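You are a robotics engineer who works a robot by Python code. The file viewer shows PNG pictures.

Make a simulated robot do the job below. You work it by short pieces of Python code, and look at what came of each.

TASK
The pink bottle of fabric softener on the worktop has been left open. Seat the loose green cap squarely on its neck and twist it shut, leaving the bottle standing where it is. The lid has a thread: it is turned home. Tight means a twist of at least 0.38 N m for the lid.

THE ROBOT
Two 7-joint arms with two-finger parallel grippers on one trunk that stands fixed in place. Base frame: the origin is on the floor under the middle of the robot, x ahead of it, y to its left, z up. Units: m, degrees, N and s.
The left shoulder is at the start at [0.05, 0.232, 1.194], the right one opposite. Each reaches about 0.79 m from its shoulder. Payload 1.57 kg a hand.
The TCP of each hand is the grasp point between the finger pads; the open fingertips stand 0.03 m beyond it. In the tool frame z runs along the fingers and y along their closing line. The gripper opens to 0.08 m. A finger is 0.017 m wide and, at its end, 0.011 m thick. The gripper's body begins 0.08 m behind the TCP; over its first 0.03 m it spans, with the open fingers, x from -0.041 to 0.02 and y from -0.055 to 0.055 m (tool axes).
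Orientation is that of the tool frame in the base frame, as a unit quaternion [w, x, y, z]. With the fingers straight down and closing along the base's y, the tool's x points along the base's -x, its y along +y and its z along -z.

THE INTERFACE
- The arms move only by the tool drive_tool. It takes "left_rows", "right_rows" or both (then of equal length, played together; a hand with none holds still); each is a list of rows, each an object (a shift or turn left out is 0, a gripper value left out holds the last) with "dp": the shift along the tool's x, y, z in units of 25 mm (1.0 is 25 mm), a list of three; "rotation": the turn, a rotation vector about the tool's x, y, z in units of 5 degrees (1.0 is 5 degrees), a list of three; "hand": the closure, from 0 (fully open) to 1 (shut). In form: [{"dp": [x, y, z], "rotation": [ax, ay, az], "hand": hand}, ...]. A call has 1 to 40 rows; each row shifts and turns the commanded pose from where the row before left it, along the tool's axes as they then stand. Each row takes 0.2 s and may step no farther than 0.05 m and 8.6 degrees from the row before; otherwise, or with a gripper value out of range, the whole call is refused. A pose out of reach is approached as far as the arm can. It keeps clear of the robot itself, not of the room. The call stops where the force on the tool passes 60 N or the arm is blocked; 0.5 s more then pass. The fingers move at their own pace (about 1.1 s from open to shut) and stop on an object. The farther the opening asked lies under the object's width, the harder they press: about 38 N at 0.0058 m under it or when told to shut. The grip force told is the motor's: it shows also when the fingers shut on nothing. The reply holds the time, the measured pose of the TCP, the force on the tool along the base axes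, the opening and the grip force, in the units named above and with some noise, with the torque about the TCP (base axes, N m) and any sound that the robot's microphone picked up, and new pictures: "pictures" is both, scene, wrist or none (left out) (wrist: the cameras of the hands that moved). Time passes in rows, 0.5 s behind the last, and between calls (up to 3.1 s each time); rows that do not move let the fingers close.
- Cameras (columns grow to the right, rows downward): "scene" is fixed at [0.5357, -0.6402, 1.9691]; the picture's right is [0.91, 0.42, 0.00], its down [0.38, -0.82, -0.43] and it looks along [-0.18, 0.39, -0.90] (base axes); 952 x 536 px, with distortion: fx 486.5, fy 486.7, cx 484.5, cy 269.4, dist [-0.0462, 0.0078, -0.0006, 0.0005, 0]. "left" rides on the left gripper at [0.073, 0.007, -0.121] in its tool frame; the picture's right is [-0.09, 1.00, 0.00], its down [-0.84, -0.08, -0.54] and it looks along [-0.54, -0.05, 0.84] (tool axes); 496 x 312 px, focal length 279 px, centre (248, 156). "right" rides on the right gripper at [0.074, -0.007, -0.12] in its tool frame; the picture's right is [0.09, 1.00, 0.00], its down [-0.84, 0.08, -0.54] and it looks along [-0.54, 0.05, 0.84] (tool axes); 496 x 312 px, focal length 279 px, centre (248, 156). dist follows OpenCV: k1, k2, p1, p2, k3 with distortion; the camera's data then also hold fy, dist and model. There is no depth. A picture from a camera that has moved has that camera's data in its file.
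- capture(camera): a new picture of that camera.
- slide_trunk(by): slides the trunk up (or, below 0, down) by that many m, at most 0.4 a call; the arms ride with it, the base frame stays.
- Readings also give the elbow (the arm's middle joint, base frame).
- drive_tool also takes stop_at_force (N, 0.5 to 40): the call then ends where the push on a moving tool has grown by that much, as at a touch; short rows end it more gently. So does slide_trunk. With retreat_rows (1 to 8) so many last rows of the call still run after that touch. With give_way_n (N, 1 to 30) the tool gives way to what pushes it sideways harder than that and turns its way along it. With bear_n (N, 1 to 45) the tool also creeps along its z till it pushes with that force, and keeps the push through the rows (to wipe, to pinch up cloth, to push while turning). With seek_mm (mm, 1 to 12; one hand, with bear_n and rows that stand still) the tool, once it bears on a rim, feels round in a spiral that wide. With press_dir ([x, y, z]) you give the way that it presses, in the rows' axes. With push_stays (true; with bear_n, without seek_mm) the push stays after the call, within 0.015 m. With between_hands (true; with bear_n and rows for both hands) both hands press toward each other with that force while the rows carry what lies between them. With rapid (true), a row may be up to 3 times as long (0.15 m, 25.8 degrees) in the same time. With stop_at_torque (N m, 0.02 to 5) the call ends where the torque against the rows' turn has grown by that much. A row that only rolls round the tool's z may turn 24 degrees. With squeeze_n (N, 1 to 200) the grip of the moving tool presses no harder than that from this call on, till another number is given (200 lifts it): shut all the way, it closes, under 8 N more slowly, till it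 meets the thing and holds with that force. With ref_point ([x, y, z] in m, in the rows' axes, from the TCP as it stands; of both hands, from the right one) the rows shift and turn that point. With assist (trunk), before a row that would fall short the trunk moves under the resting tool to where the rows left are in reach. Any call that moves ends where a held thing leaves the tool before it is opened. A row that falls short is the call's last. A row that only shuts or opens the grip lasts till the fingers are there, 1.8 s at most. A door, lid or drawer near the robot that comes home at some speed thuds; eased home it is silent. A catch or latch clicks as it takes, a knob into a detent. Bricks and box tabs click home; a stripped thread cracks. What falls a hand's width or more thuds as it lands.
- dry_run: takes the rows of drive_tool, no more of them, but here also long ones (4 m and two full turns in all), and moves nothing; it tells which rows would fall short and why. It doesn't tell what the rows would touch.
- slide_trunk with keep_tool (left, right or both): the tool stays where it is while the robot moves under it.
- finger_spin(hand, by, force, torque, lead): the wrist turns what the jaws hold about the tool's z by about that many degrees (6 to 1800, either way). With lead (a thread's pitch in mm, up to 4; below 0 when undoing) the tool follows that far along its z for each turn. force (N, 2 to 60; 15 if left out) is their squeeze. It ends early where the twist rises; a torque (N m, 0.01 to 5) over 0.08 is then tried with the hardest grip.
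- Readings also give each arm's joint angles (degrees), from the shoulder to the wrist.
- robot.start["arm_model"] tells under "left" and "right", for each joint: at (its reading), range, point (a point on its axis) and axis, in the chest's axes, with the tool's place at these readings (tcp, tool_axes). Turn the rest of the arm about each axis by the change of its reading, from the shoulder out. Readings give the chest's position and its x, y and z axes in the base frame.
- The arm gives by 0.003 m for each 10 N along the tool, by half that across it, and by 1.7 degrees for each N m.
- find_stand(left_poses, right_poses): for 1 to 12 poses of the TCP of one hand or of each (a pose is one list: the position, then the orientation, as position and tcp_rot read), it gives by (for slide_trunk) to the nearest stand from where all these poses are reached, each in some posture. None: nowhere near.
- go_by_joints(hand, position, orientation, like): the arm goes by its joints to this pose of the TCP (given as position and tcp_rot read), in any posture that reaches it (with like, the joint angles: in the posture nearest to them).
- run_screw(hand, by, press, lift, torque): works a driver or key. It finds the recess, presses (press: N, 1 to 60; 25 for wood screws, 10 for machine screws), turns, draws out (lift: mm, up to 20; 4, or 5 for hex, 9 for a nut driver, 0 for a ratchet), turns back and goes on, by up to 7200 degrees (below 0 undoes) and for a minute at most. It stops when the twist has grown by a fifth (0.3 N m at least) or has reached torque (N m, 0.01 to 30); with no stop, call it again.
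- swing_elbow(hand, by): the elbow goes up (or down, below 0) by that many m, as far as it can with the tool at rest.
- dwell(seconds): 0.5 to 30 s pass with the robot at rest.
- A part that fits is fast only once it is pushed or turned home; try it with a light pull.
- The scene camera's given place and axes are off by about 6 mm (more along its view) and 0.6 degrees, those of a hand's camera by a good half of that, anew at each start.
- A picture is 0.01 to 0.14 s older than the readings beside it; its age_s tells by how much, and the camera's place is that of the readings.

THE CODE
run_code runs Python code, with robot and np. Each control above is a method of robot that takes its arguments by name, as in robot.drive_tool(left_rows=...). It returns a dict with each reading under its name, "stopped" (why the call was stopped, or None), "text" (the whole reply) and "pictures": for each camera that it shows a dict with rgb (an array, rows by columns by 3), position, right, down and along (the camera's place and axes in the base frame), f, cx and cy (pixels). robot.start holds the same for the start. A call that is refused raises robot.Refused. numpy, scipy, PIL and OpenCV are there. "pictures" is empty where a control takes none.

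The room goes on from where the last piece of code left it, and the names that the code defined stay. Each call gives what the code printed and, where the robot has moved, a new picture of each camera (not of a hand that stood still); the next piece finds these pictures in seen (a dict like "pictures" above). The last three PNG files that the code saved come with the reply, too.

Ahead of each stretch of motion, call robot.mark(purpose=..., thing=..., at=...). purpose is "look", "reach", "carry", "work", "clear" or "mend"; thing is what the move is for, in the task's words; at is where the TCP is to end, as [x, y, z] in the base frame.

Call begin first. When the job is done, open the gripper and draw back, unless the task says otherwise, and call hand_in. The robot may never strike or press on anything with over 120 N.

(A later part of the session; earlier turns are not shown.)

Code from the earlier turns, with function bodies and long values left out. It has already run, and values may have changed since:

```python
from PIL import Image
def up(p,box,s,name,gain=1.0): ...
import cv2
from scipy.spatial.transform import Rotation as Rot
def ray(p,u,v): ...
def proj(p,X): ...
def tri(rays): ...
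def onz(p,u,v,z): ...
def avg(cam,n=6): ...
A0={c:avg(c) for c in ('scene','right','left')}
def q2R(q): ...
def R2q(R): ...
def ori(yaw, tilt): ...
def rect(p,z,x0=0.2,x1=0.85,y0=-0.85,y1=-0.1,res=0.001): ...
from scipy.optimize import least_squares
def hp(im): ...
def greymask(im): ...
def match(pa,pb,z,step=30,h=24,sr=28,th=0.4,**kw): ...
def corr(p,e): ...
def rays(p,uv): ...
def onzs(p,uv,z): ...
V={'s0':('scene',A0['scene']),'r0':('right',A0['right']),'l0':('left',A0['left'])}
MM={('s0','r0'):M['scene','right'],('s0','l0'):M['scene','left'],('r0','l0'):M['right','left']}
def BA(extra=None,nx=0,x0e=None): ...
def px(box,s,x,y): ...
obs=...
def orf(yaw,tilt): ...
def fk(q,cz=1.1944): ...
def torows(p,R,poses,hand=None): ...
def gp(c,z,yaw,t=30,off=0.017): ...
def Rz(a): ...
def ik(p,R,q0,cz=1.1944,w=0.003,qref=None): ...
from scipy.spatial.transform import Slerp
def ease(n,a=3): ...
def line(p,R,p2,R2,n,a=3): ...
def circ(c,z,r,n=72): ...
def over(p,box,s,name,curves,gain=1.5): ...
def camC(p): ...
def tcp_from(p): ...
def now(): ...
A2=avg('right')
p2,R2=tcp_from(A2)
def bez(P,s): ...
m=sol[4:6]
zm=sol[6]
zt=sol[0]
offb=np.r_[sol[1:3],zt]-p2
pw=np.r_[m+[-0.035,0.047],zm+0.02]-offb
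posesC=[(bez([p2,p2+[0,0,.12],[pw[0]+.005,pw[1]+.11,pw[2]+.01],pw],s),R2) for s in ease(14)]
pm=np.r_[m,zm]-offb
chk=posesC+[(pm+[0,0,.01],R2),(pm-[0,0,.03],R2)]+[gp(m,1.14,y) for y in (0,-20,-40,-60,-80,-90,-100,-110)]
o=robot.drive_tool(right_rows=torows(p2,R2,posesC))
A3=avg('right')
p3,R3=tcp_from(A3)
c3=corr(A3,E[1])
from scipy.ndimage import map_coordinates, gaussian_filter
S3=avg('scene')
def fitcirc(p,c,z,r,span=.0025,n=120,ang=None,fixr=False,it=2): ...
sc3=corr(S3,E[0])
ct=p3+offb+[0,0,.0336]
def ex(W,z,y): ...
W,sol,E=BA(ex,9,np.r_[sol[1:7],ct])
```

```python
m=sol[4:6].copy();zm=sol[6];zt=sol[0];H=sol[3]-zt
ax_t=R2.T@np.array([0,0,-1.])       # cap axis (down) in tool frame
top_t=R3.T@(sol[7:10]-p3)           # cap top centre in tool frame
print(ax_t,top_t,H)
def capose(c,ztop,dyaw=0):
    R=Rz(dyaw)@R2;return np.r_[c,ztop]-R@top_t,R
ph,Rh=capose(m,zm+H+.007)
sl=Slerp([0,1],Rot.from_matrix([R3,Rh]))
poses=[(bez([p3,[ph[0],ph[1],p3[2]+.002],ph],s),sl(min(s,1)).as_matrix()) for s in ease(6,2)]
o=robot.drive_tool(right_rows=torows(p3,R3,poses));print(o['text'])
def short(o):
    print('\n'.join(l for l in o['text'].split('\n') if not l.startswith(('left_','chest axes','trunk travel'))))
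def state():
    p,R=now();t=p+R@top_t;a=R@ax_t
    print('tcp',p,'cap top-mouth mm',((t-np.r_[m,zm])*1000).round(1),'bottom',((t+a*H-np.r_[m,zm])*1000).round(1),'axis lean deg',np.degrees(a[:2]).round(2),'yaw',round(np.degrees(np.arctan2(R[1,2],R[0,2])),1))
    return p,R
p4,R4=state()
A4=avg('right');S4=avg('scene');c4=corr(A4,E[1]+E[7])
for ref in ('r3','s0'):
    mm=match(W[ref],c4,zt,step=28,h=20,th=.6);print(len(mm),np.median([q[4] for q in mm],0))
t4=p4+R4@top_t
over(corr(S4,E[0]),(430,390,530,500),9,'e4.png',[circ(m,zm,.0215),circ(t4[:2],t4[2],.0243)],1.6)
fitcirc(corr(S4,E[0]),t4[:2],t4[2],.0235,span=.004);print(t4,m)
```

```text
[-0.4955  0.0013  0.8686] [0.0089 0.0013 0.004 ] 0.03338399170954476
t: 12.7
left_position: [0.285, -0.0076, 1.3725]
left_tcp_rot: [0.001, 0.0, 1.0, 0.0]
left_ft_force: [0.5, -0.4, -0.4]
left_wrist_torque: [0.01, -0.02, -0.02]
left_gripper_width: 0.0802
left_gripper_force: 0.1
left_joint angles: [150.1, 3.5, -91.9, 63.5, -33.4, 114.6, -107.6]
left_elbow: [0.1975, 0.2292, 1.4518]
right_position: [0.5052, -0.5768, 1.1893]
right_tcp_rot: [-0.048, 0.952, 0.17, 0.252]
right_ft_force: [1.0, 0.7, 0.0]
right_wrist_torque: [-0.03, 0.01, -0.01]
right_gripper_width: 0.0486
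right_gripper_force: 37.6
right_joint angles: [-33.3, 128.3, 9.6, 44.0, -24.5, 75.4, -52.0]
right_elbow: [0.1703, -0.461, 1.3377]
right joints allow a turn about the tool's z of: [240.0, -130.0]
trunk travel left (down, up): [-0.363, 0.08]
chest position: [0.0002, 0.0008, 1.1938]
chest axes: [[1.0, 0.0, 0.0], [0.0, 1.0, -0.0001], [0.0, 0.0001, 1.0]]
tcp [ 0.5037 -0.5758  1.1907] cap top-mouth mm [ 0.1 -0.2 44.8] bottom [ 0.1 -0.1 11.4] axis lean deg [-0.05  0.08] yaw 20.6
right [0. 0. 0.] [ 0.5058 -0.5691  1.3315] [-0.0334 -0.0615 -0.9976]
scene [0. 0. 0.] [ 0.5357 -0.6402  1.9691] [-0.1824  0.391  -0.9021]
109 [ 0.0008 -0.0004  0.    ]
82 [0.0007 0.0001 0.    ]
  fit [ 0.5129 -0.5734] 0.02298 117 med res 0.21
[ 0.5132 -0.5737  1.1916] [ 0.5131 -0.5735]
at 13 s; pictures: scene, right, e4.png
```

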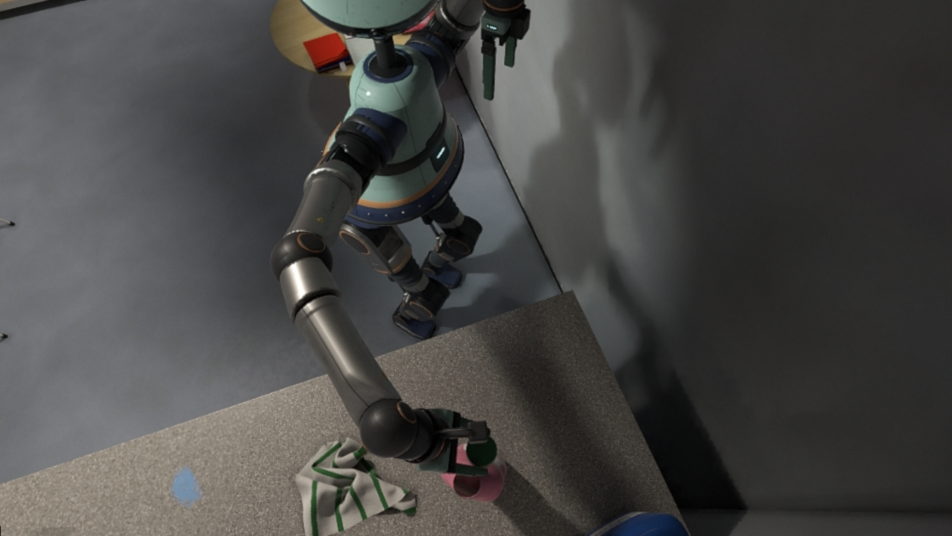

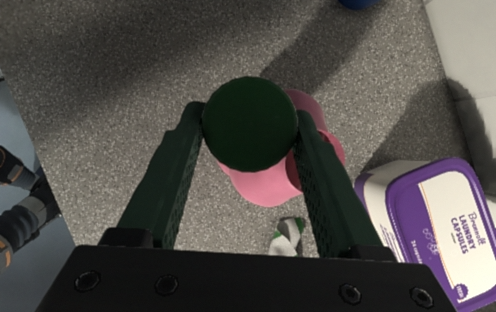

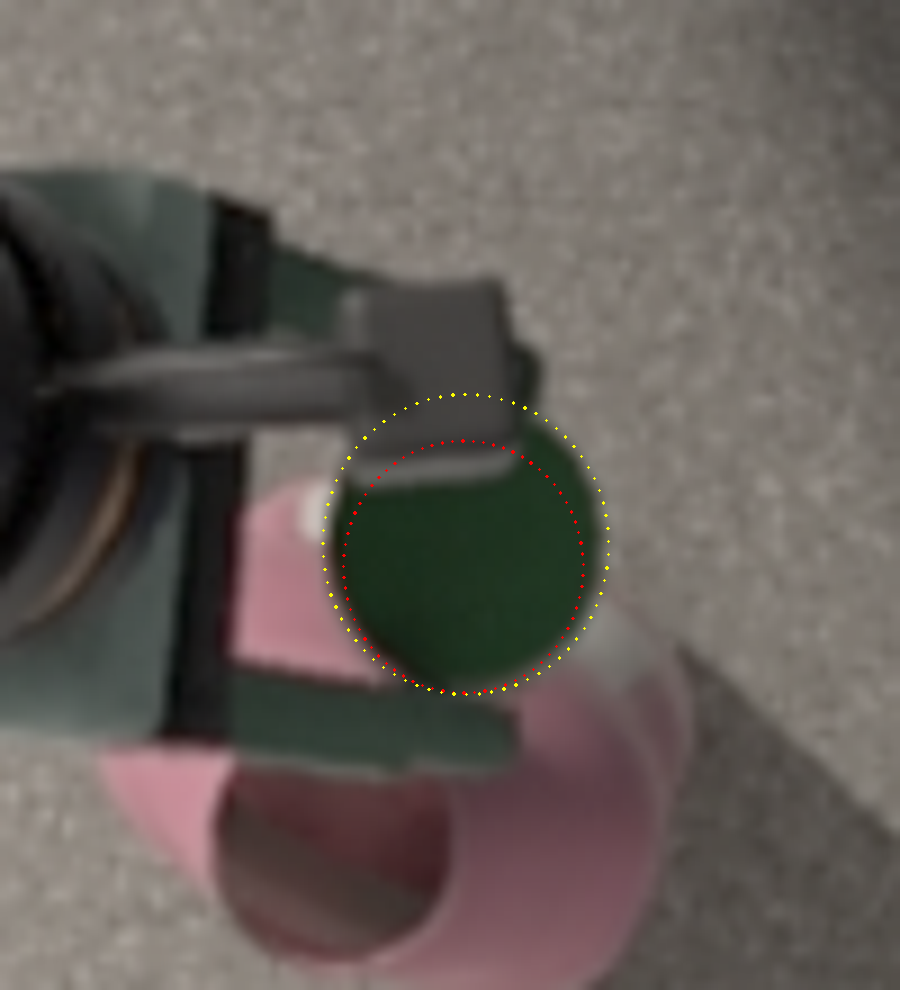

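```python
A5=avg('right');S5=avg('scene');L5=avg('left');state()
print(np.abs(S5['rgb']-S4['rgb'])[440:510,430:520].mean(),np.abs(A5['rgb']-A4['rgb'])[80:220,200:360].mean())
up(S5,(420,400,530,515),9,'f1.png',1.5)
up(A5,(180,50,380,230),6,'f2.png',1.7)
up(L5,(0,90,200,260),6,'f3.png',1.4)
c5=corr(A5,E[1]+E[7]);s5=corr(S5,E[0])
g=onz(s5,*px((430,390),9,333,838),1.147);print(g)
uv=fitcirc(s5,g[:2],1.147,.0215,span=.004)[0]
print(tri([ray(s5,*uv),ray(c5,316,163)]))
```

```text
right [0. 0. 0.] [ 0.5058 -0.5691  1.3315] [-0.0334 -0.0615 -0.9976]
scene [0. 0. 0.] [ 0.5357 -0.6402  1.9691] [-0.1824  0.391  -0.9021]
left [0. 0. 0.] [ 0.21   -0.0008  1.4951] [ 0.5417 -0.0521 -0.839 ]
tcp [ 0.5037 -0.5758  1.1907] cap top-mouth mm [ 0.1 -0.2 44.8] bottom [ 0.1 -0.1 11.4] axis lean deg [-0.05  0.08] yaw 20.6
0.34427689594356253 3.212936507936508
[ 0.5114 -0.6243  1.147 ]
  fit [ 0.5111 -0.6238] 0.02076 113 med res 0.39
(array([ 0.5112, -0.624 ,  1.1554]), [np.float64(0.0002), np.float64(0.0002)])
at 13 s; pictures: f1.png, f2.png, f3.png
```

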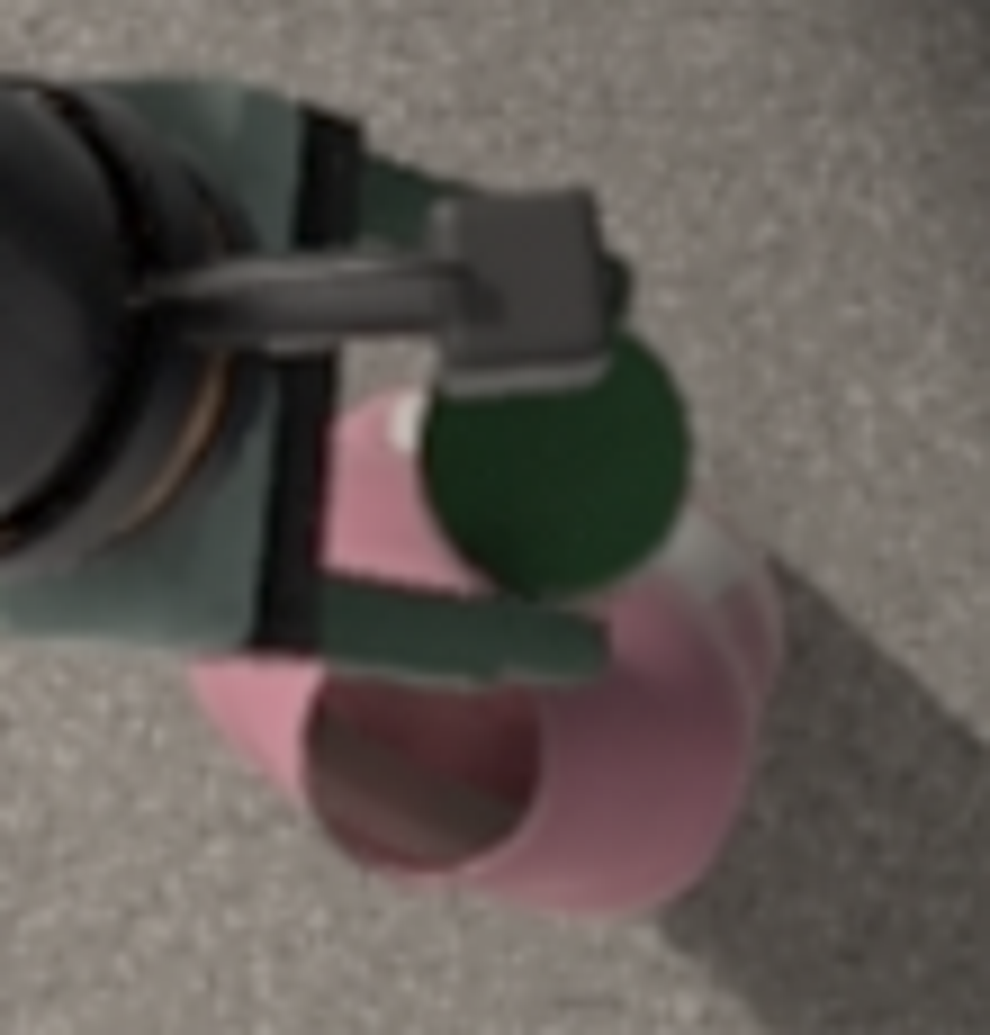

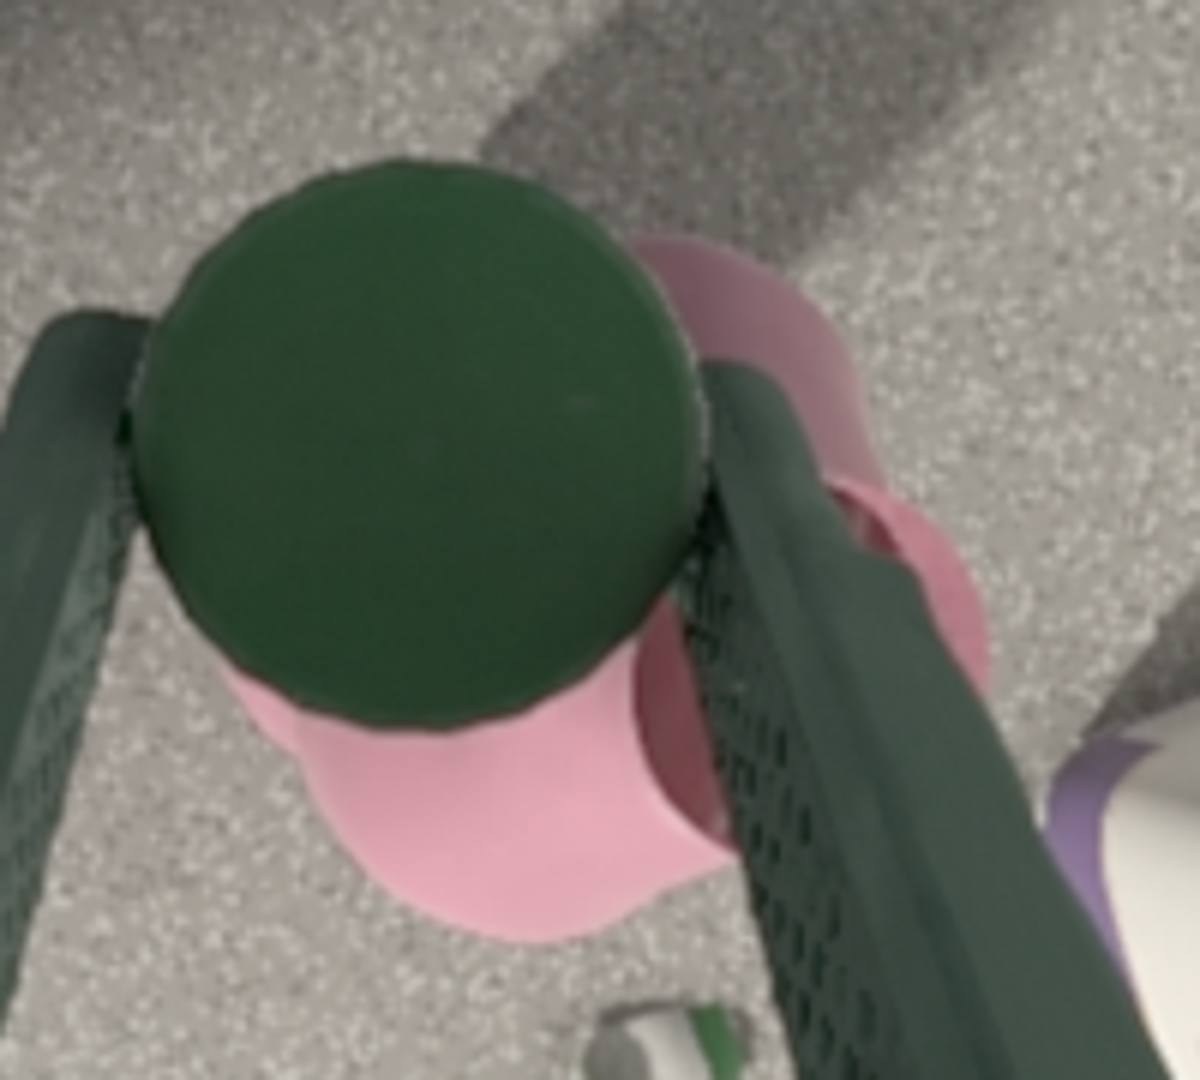

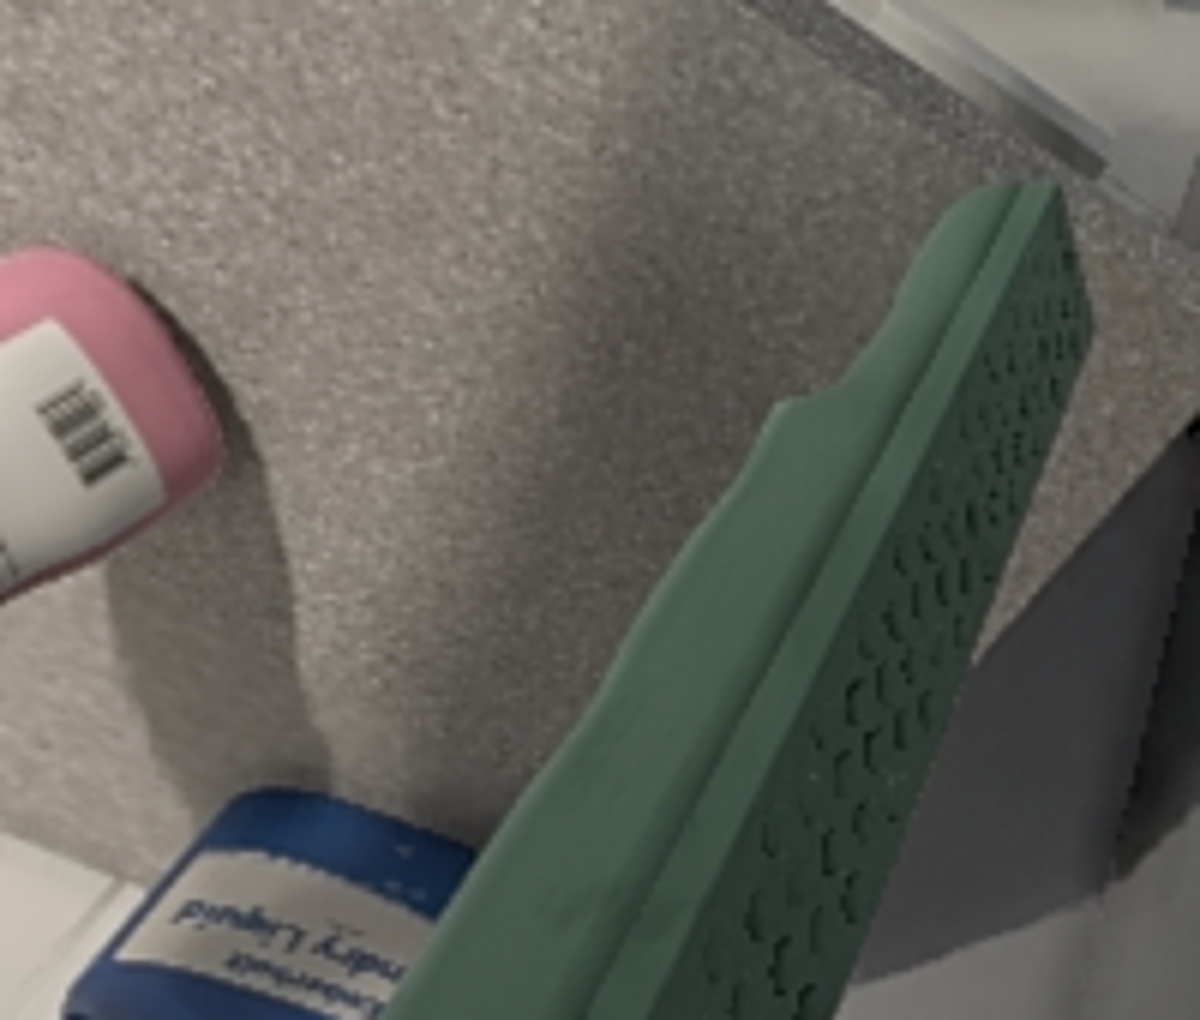

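```python
pb=p4+np.array([-0.004,0.068,0.0])
robot.mark(purpose='mend',thing='pink bottle of fabric softener',at=[float(v) for v in pb])
o=robot.drive_tool(right_rows=torows(p4,R4,line(p4,R4,pb,R4,15,2)));short(o)
p6,R6=state()
A6=avg('right');S6=avg('scene');L6=avg('left');c6=corr(A6,E[1]+E[7]);s6=corr(S6,E[0])
over(s6,(430,390,530,500),9,'g1.png',[circ(m,zm,.0215)],1.6)
over(c6,(180,50,420,230),5,'g2.png',[circ(m,zm,.0215)],1.6)
up(L6,(0,110,220,230),6,'g3.png',1.3)
```

```text
t: 16.2
right_position: [0.4993, -0.5084, 1.1904]
right_tcp_rot: [-0.048, 0.952, 0.17, 0.252]
right_ft_force: [-0.5, 0.7, -0.4]
right_wrist_torque: [0.02, -0.01, -0.02]
right_gripper_width: 0.0486
right_gripper_force: 37.8
right_joint angles: [-19.1, 129.8, 3.5, 67.3, -29.4, 64.8, -39.8]
right_elbow: [0.1289, -0.4548, 1.3676]
right joints allow a turn about the tool's z of: [230.0, -140.0]
chest position: [0.0001, 0.0007, 1.1939]
tcp [ 0.4987 -0.5075  1.1892] cap top-mouth mm [-4.9 68.1 43.4] bottom [-4.8 68.2 10. ] axis lean deg [0.09 0.11] yaw 20.6
right [0. 0. 0.] [ 0.5005 -0.5009  1.3301] [-0.031  -0.0608 -0.9977]
scene [0. 0. 0.] [ 0.5357 -0.6402  1.9691] [-0.1824  0.391  -0.9021]
left [0. 0. 0.] [ 0.21   -0.001   1.4951] [ 0.5416 -0.0519 -0.839 ]
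at 16 s; pictures: scene, right, g1.png, g2.png, g3.png
```

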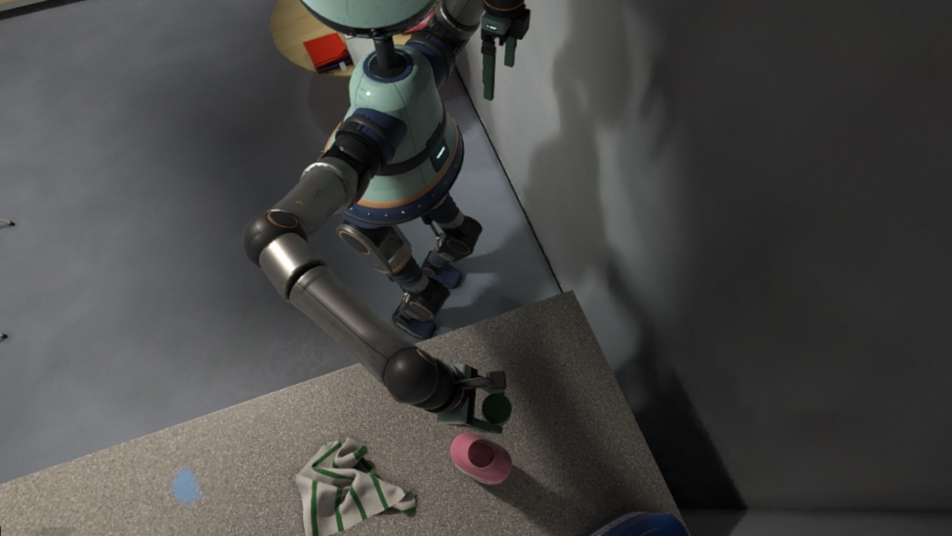

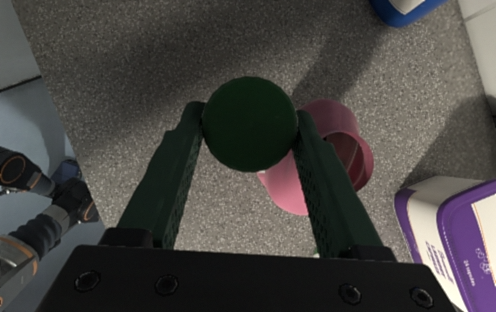

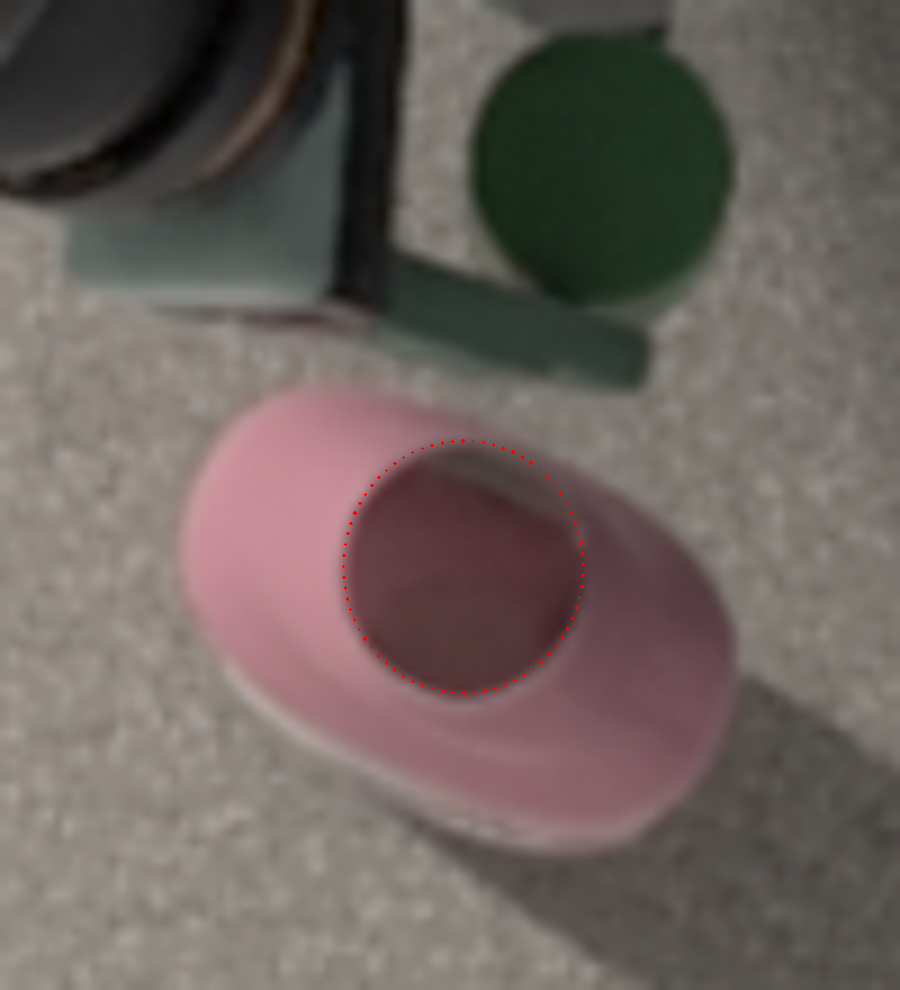

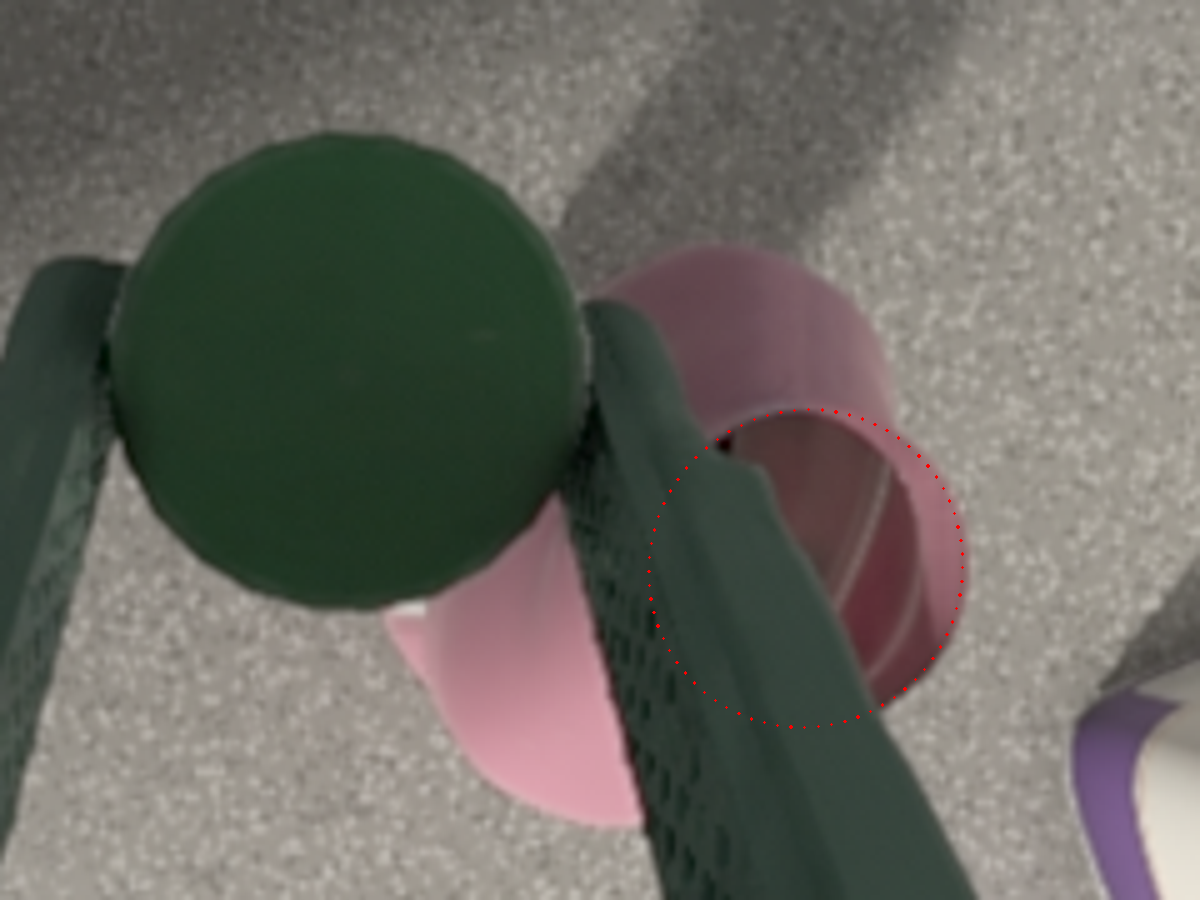

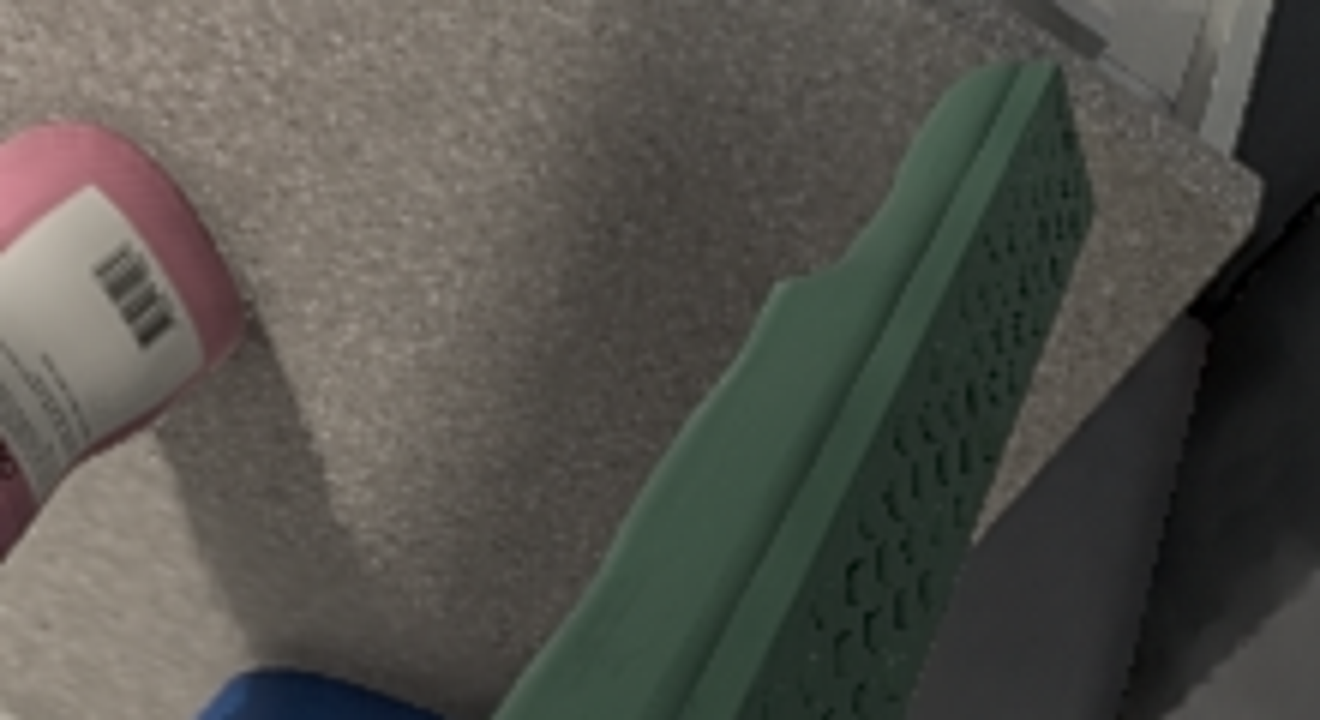

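```python
_,ca,_=fitcirc(corr(S3,E[0]),m,zm,.0212,span=.003)
_,ca0,_=fitcirc(W['s0'],m,zm,.0212,span=.003)
_,cb,_=fitcirc(s6,m,zm,.0212,span=.003)
fitcirc(c6,m,zm,.0215,span=.002,ang=np.r_[-125:45:3],fixr=True)
for dy in (0,-5,-10):
    ph,Rh=capose(m,zm+H+.048,dy)
    sl=Slerp([0,1],Rot.from_matrix([R6,Rh]))
    poses=[(bez([p6,[p6[0],p6[1]+.004,ph[2]],[p6[0],p6[1]+.004,ph[2]+.004],[p6[0],p6[1],ph[2]+.004],ph],s),sl(min(s,1)).as_matrix()) for s in ease(12,2)]
    print(dy,robot.dry_run(right_rows=torows(p6,R6,poses+[capose(m,zm+H,dy)]+[capose(m,zm+H,y) for y in (-30,-60,-90,-110,-120,-130)]))['text'])
print(np.array([p+R@top_t+R@ax_t*H-np.r_[m,zm] for p,R in poses]))
```

```text
fit [ 0.5135 -0.5736] 0.02091 120 med res 0.15
  fit [ 0.5134 -0.5734] 0.02116 120 med res 0.15
  fit [ 0.5134 -0.5741] 0.02115 120 med res 0.15
  fit [ 0.5135 -0.5742] 0.0215 56 med res 0.09
0 every row is in reach
-5 every row is in reach
-10 every row is in reach
[[-0.0048  0.0688  0.0165]
 [-0.0048  0.0696  0.0273]
 [-0.0047  0.07    0.0354]
 [-0.0047  0.0697  0.0413]
 [-0.0046  0.0683  0.0454]
 [-0.0044  0.0656  0.0481]
 [-0.0041  0.0611  0.0497]
 [-0.0037  0.0541  0.0504]
 [-0.003   0.044   0.0503]
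 [-0.0021  0.0301  0.0497]
 [-0.0008  0.0114  0.0487]
 [ 0.      0.      0.048 ]]
at 16 s; pictures: scene
```

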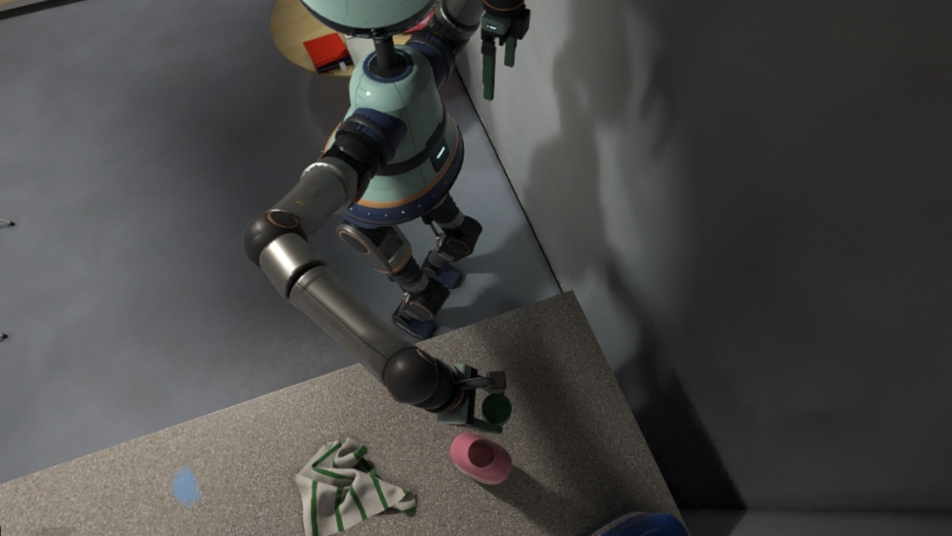

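```python
m=m+[0,-.0006]
ph,Rh=capose(m,zm+H+.046,0)
sl=Slerp([0,1],Rot.from_matrix([R6,Rh]))
ss=np.linspace(0,1,200);C=np.array([bez([p6,[p6[0],p6[1]+.004,ph[2]+.002],[p6[0],p6[1]+.004,ph[2]+.006],[p6[0],p6[1],ph[2]+.006],ph],s) for s in ss])
Ls=np.r_[0,np.cumsum(np.linalg.norm(np.diff(C,axis=0),axis=1))];Ls/=Ls[-1]
poses=[(np.array([np.interp(s,Ls,C[:,k]) for k in range(3)]),sl(min(s,1)).as_matrix()) for s in ease(12,2)]
robot.mark(purpose='carry',thing='green cap',at=[float(v) for v in capose(m,zm+H)[0]])
o=robot.drive_tool(right_rows=torows(p6,R6,poses));short(o)
p7,R7=state()
A7=avg('right');S7=avg('scene');c7=corr(A7,E[1]+E[7]);s7=corr(S7,E[0]);t7=p7+R7@top_t
for ref in ('r3','s0'):
    mm=match(W[ref],c7,zt,step=28,h=20,th=.6);print(len(mm),np.median([q[4] for q in mm],0))
fitcirc(s7,t7[:2],t7[2],.0232,span=.003);fitcirc(c7,t7[:2],t7[2],.024);print(t7,m)
over(s7,(430,390,530,500),9,'h1.png',[circ(m,zm,.0215),circ(t7[:2],t7[2],.0243)],1.6)
```

```text
t: 19.0
right_position: [0.5057, -0.5775, 1.2256]
right_tcp_rot: [-0.047, 0.951, 0.171, 0.252]
right_ft_force: [0.2, -0.1, -1.0]
right_wrist_torque: [-0.02, 0.01, -0.01]
right_gripper_width: 0.0486
right_gripper_force: 37.8
right_joint angles: [-37.2, 131.8, 12.4, 33.5, -22.4, 83.1, -53.0]
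right_elbow: [0.1851, -0.4454, 1.3418]
right joints allow a turn about the tool's z of: [240.0, -120.0]
chest position: [0.0003, 0.0007, 1.1939]
tcp [ 0.5061 -0.5758  1.2261] cap top-mouth mm [ 2.5  0.4 80.2] bottom [ 2.5  0.4 46.8] axis lean deg [-0.05  0.09] yaw 20.8
right [0. 0. 0.] [ 0.5082 -0.5692  1.3669] [-0.0332 -0.0613 -0.9976]
scene [0. 0. 0.] [ 0.5357 -0.6402  1.9691] [-0.1824  0.391  -0.9021]
115 [0.0006 0.0002 0.    ]
95 [0.0002 0.0004 0.    ]
  fit [ 0.5152 -0.5737] 0.0231 119 med res 0.17
  fit [ 0.5156 -0.5738] 0.02392 120 med res 0.13
[ 0.5157 -0.5737  1.227 ] [ 0.5131 -0.5741]
at 19 s; pictures: scene, right, h1.png
```

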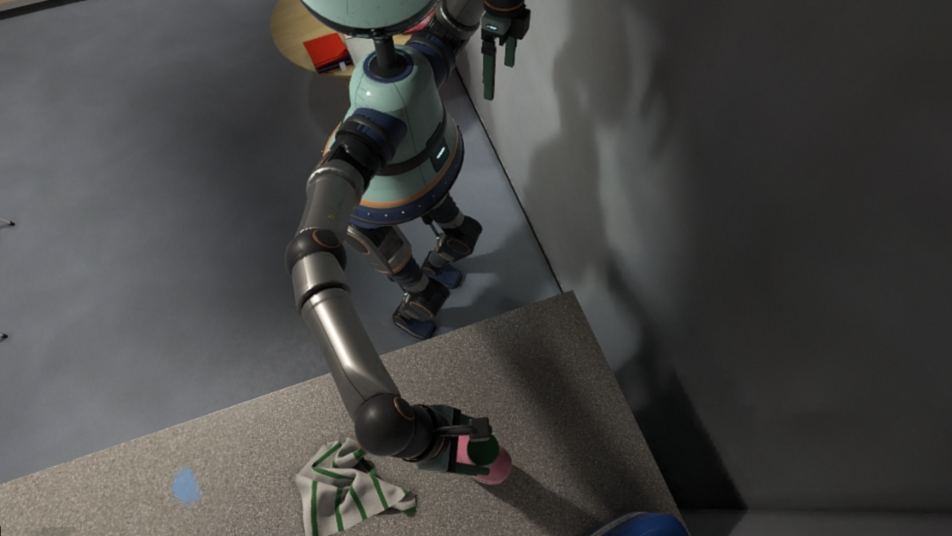

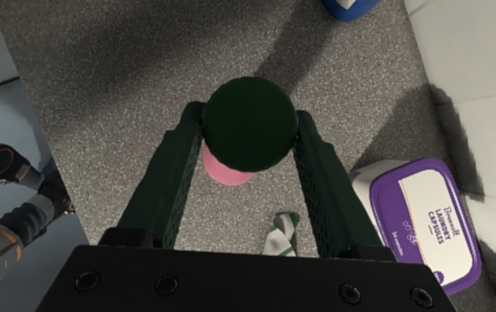

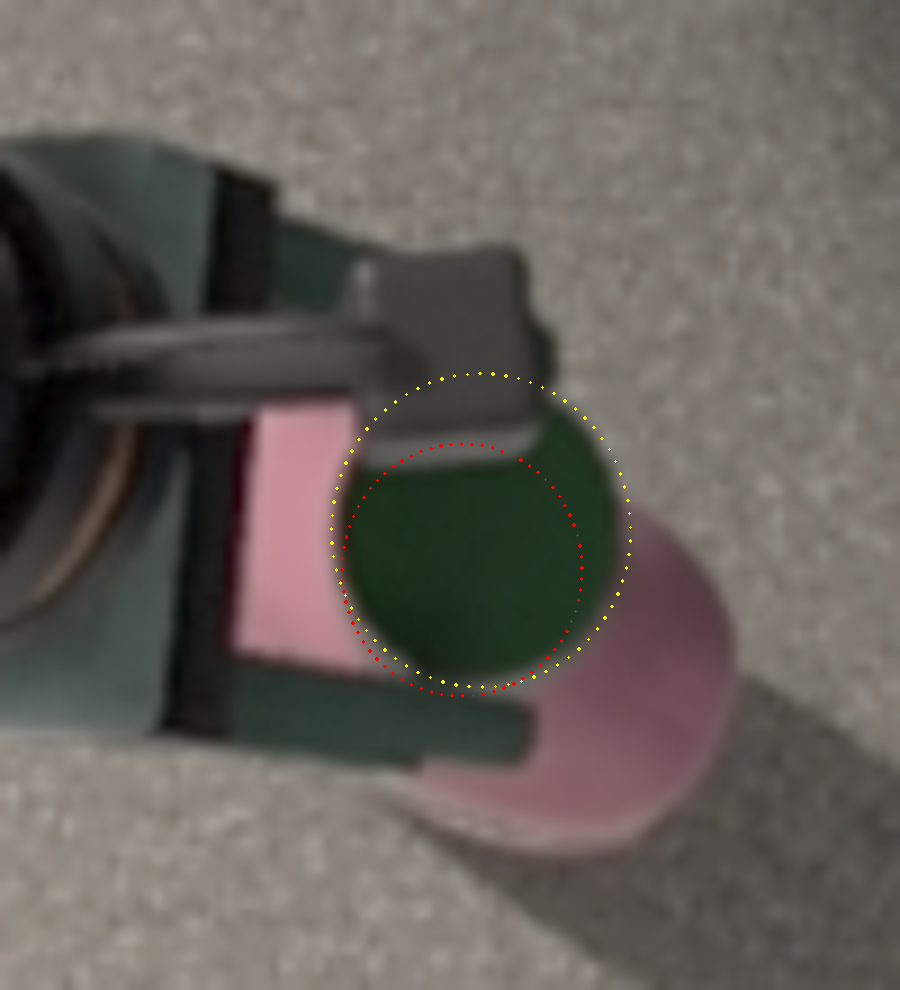

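```python
mk=m+[0.0005,0.0]   # mouth in the frame of the hand readings here
pa,Ra=capose(mk,zm+H+.034)
o=robot.drive_tool(right_rows=torows(p7,R7,line(p7,R7,pa,Ra,3,1)),stop_at_force=3);print(o['stopped'])
p,R=state()
if not o['stopped']:
    e=(p+R@top_t+R@ax_t*H)[:2]-mk
    if np.linalg.norm(e)<.0006: e=e*0
    poses=[(p+np.r_[-e,-0.003*i],R) for i in range(1,14)]
    o=robot.drive_tool(right_rows=torows(p,R,poses),stop_at_force=3)
short(o);p8,R8=state()
up(avg('scene',3),(430,390,530,500),9,'h2.png',1.6)
```

```text
None
tcp [ 0.503  -0.5764  1.2135] cap top-mouth mm [-0.6 -0.2 67.6] bottom [-0.6 -0.2 34.2] axis lean deg [-0.04  0.06] yaw 20.7
t: 23.4
right_position: [0.5051, -0.5767, 1.1764]
right_tcp_rot: [-0.044, 0.952, 0.169, 0.252]
right_ft_force: [-0.1, 0.1, 1.2]
right_wrist_torque: [0.0, 0.04, -0.03]
right_gripper_width: 0.0486
right_gripper_force: 38.2
right_joint angles: [-32.6, 127.0, 9.3, 46.9, -25.7, 72.8, -51.7]
right_elbow: [0.1646, -0.4671, 1.3321]
right joints allow a turn about the tool's z of: [240.0, -130.0]
chest position: [0.0002, 0.0009, 1.1938]
stopped in row 13 (right hand): the force on the tool changed by as much as was asked; the commanded pose now lies on the row's line, as far along as the tool got
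tcp [ 0.5033 -0.5758  1.176 ] cap top-mouth mm [-0.3  0.4 30.1] bottom [-0.2  0.3 -3.2] axis lean deg [ 0.2  -0.06] yaw 20.2
scene [0. 0. 0.] [ 0.5357 -0.6402  1.9691] [-0.1824  0.391  -0.9021]
at 23 s; pictures: scene, right, h2.png
```

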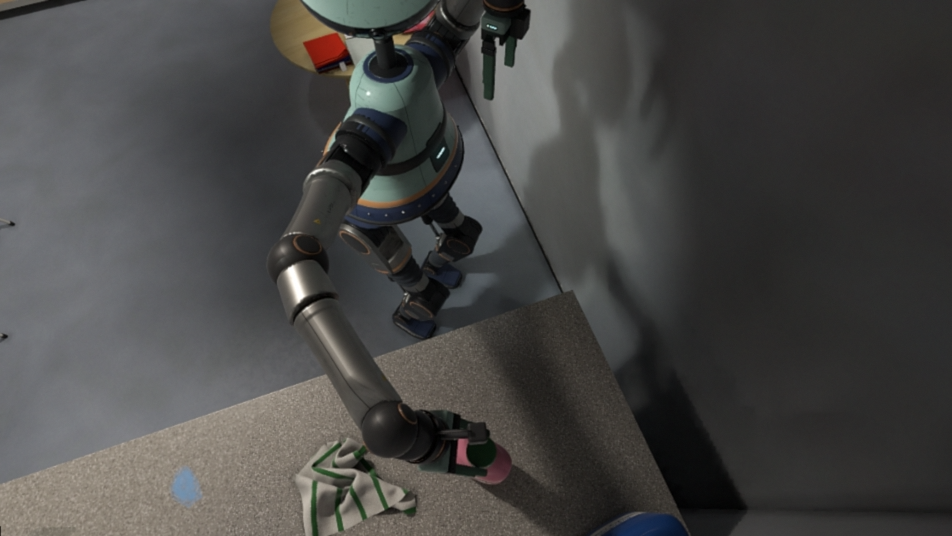

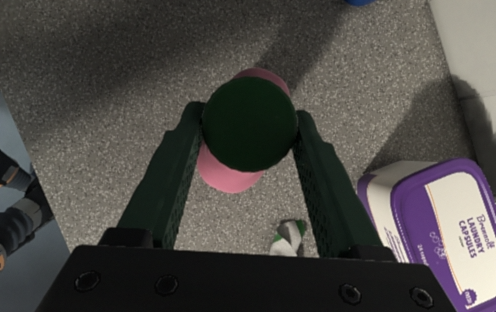

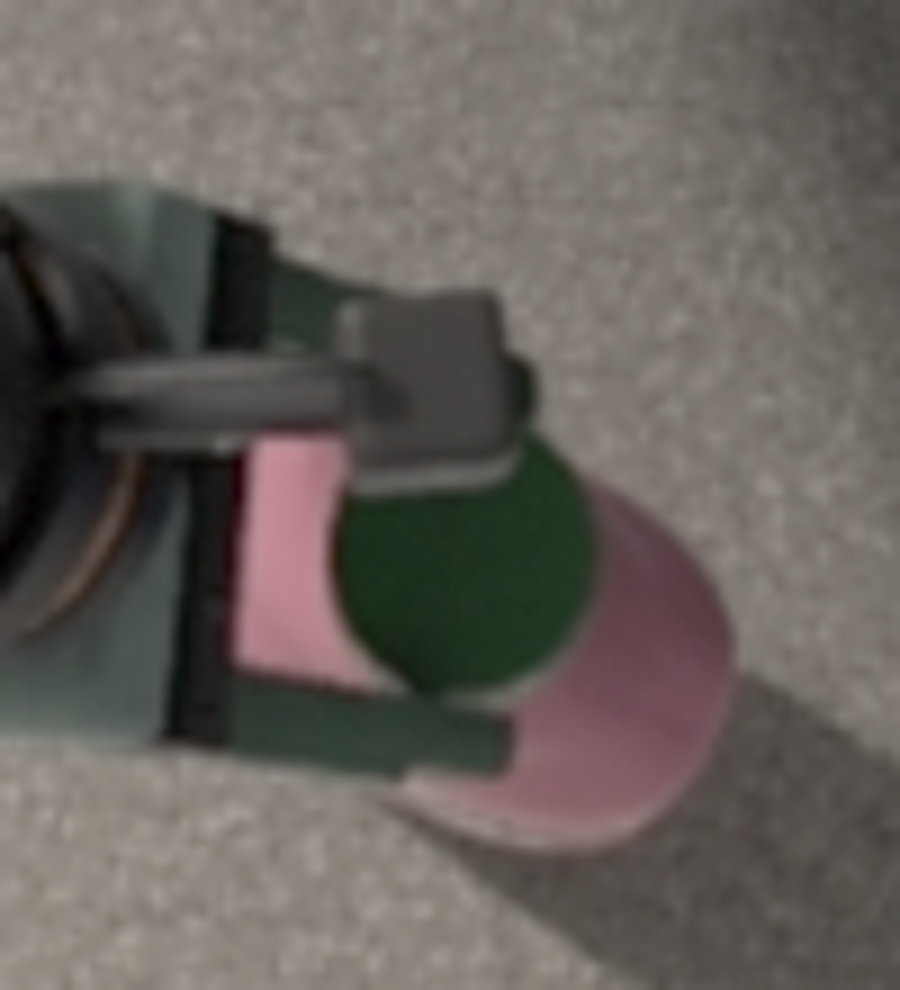

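```python
def arc(p,R,ang,n,a=2,shift=(0,0,0),c=None):
    c=p+R@top_t if c is None else c
    return [(c+Rz(ang*s)@(p-c)+np.array(shift)*s,Rz(ang*s)@R) for s in ease(n,a)]
def bottle(name=None):
    s=avg('scene',4);l=avg('left',4)
    if name:
        up(s,(430,400,530,510),7,'/tmp/x1.png',1.6);up(l,(0,110,110,220),7,'/tmp/x2.png',1.3)
        a=Image.open('/tmp/x1.png');b=Image.open('/tmp/x2.png');ims=[]
        for im,ref,box in ((a,A0['scene'],(430,400,530,510)),(b,A0['left'],(0,110,110,220))):
            r_=cv2.resize(ref['rgb'][box[1]:box[3],box[0]:box[2]].astype(np.float32),None,fx=7,fy=7,interpolation=cv2.INTER_CUBIC)
            mk_=((r_[...,0]-r_[...,1])/(r_[...,0]+r_[...,1])>.1).astype(np.uint8)
            cs,_=cv2.findContours(mk_,cv2.RETR_LIST,cv2.CHAIN_APPROX_NONE);im=np.array(im)
            for c in cs:
                for q in c[::8,0]: cv2.circle(im,tuple(int(v) for v in q),1,(255,255,0),-1)
            ims.append(im)
        Image.fromarray(np.hstack(ims)).save(name)
    return s,l
poses=arc(p8,R8,-125,20);rows=torows(p8,R8,poses)
d=robot.dry_run(right_rows=rows);print(d['text'])
if 'fall short' not in d['text']:
    robot.mark(purpose='work',thing='green cap',at=[float(v) for v in poses[-1][0]])
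    o=robot.drive_tool(right_rows=rows,bear_n=8,press_dir=[float(v) for v in R8.T@[0,0,-1.]],stop_at_torque=0.2);short(o);p9,R9=state();bottle('i1.png')
```

```text
every row is in reach
t: 27.8
right_position: [0.5182, -0.5638, 1.1754]
right_tcp_rot: [-0.205, -0.588, 0.766, -0.159]
right_ft_force: [0.6, 0.3, 8.2]
right_wrist_torque: [0.18, -0.17, 0.02]
right_gripper_width: 0.0486
right_gripper_force: 37.4
right_joint angles: [-58.2, 147.9, 30.8, 29.6, -73.0, 95.1, 87.7]
right_elbow: [0.2751, -0.3771, 1.3158]
right joints allow a turn about the tool's z of: [80.0, -260.0]
chest position: [0.0002, 0.0001, 1.1941]
tcp [ 0.5182 -0.5632  1.1757] cap top-mouth mm [ 1.3  1.9 29.9] bottom [ 1.3  1.6 -3.4] axis lean deg [-0.05 -0.36] yaw -104.7
scene [0. 0. 0.] [ 0.5357 -0.6402  1.9691] [-0.1824  0.391  -0.9021]
left [0. 0. 0.] [ 0.2106 -0.0007  1.4948] [ 0.5409 -0.0517 -0.8395]
at 28 s; pictures: scene, right, x1.png, x2.png, i1.png
```

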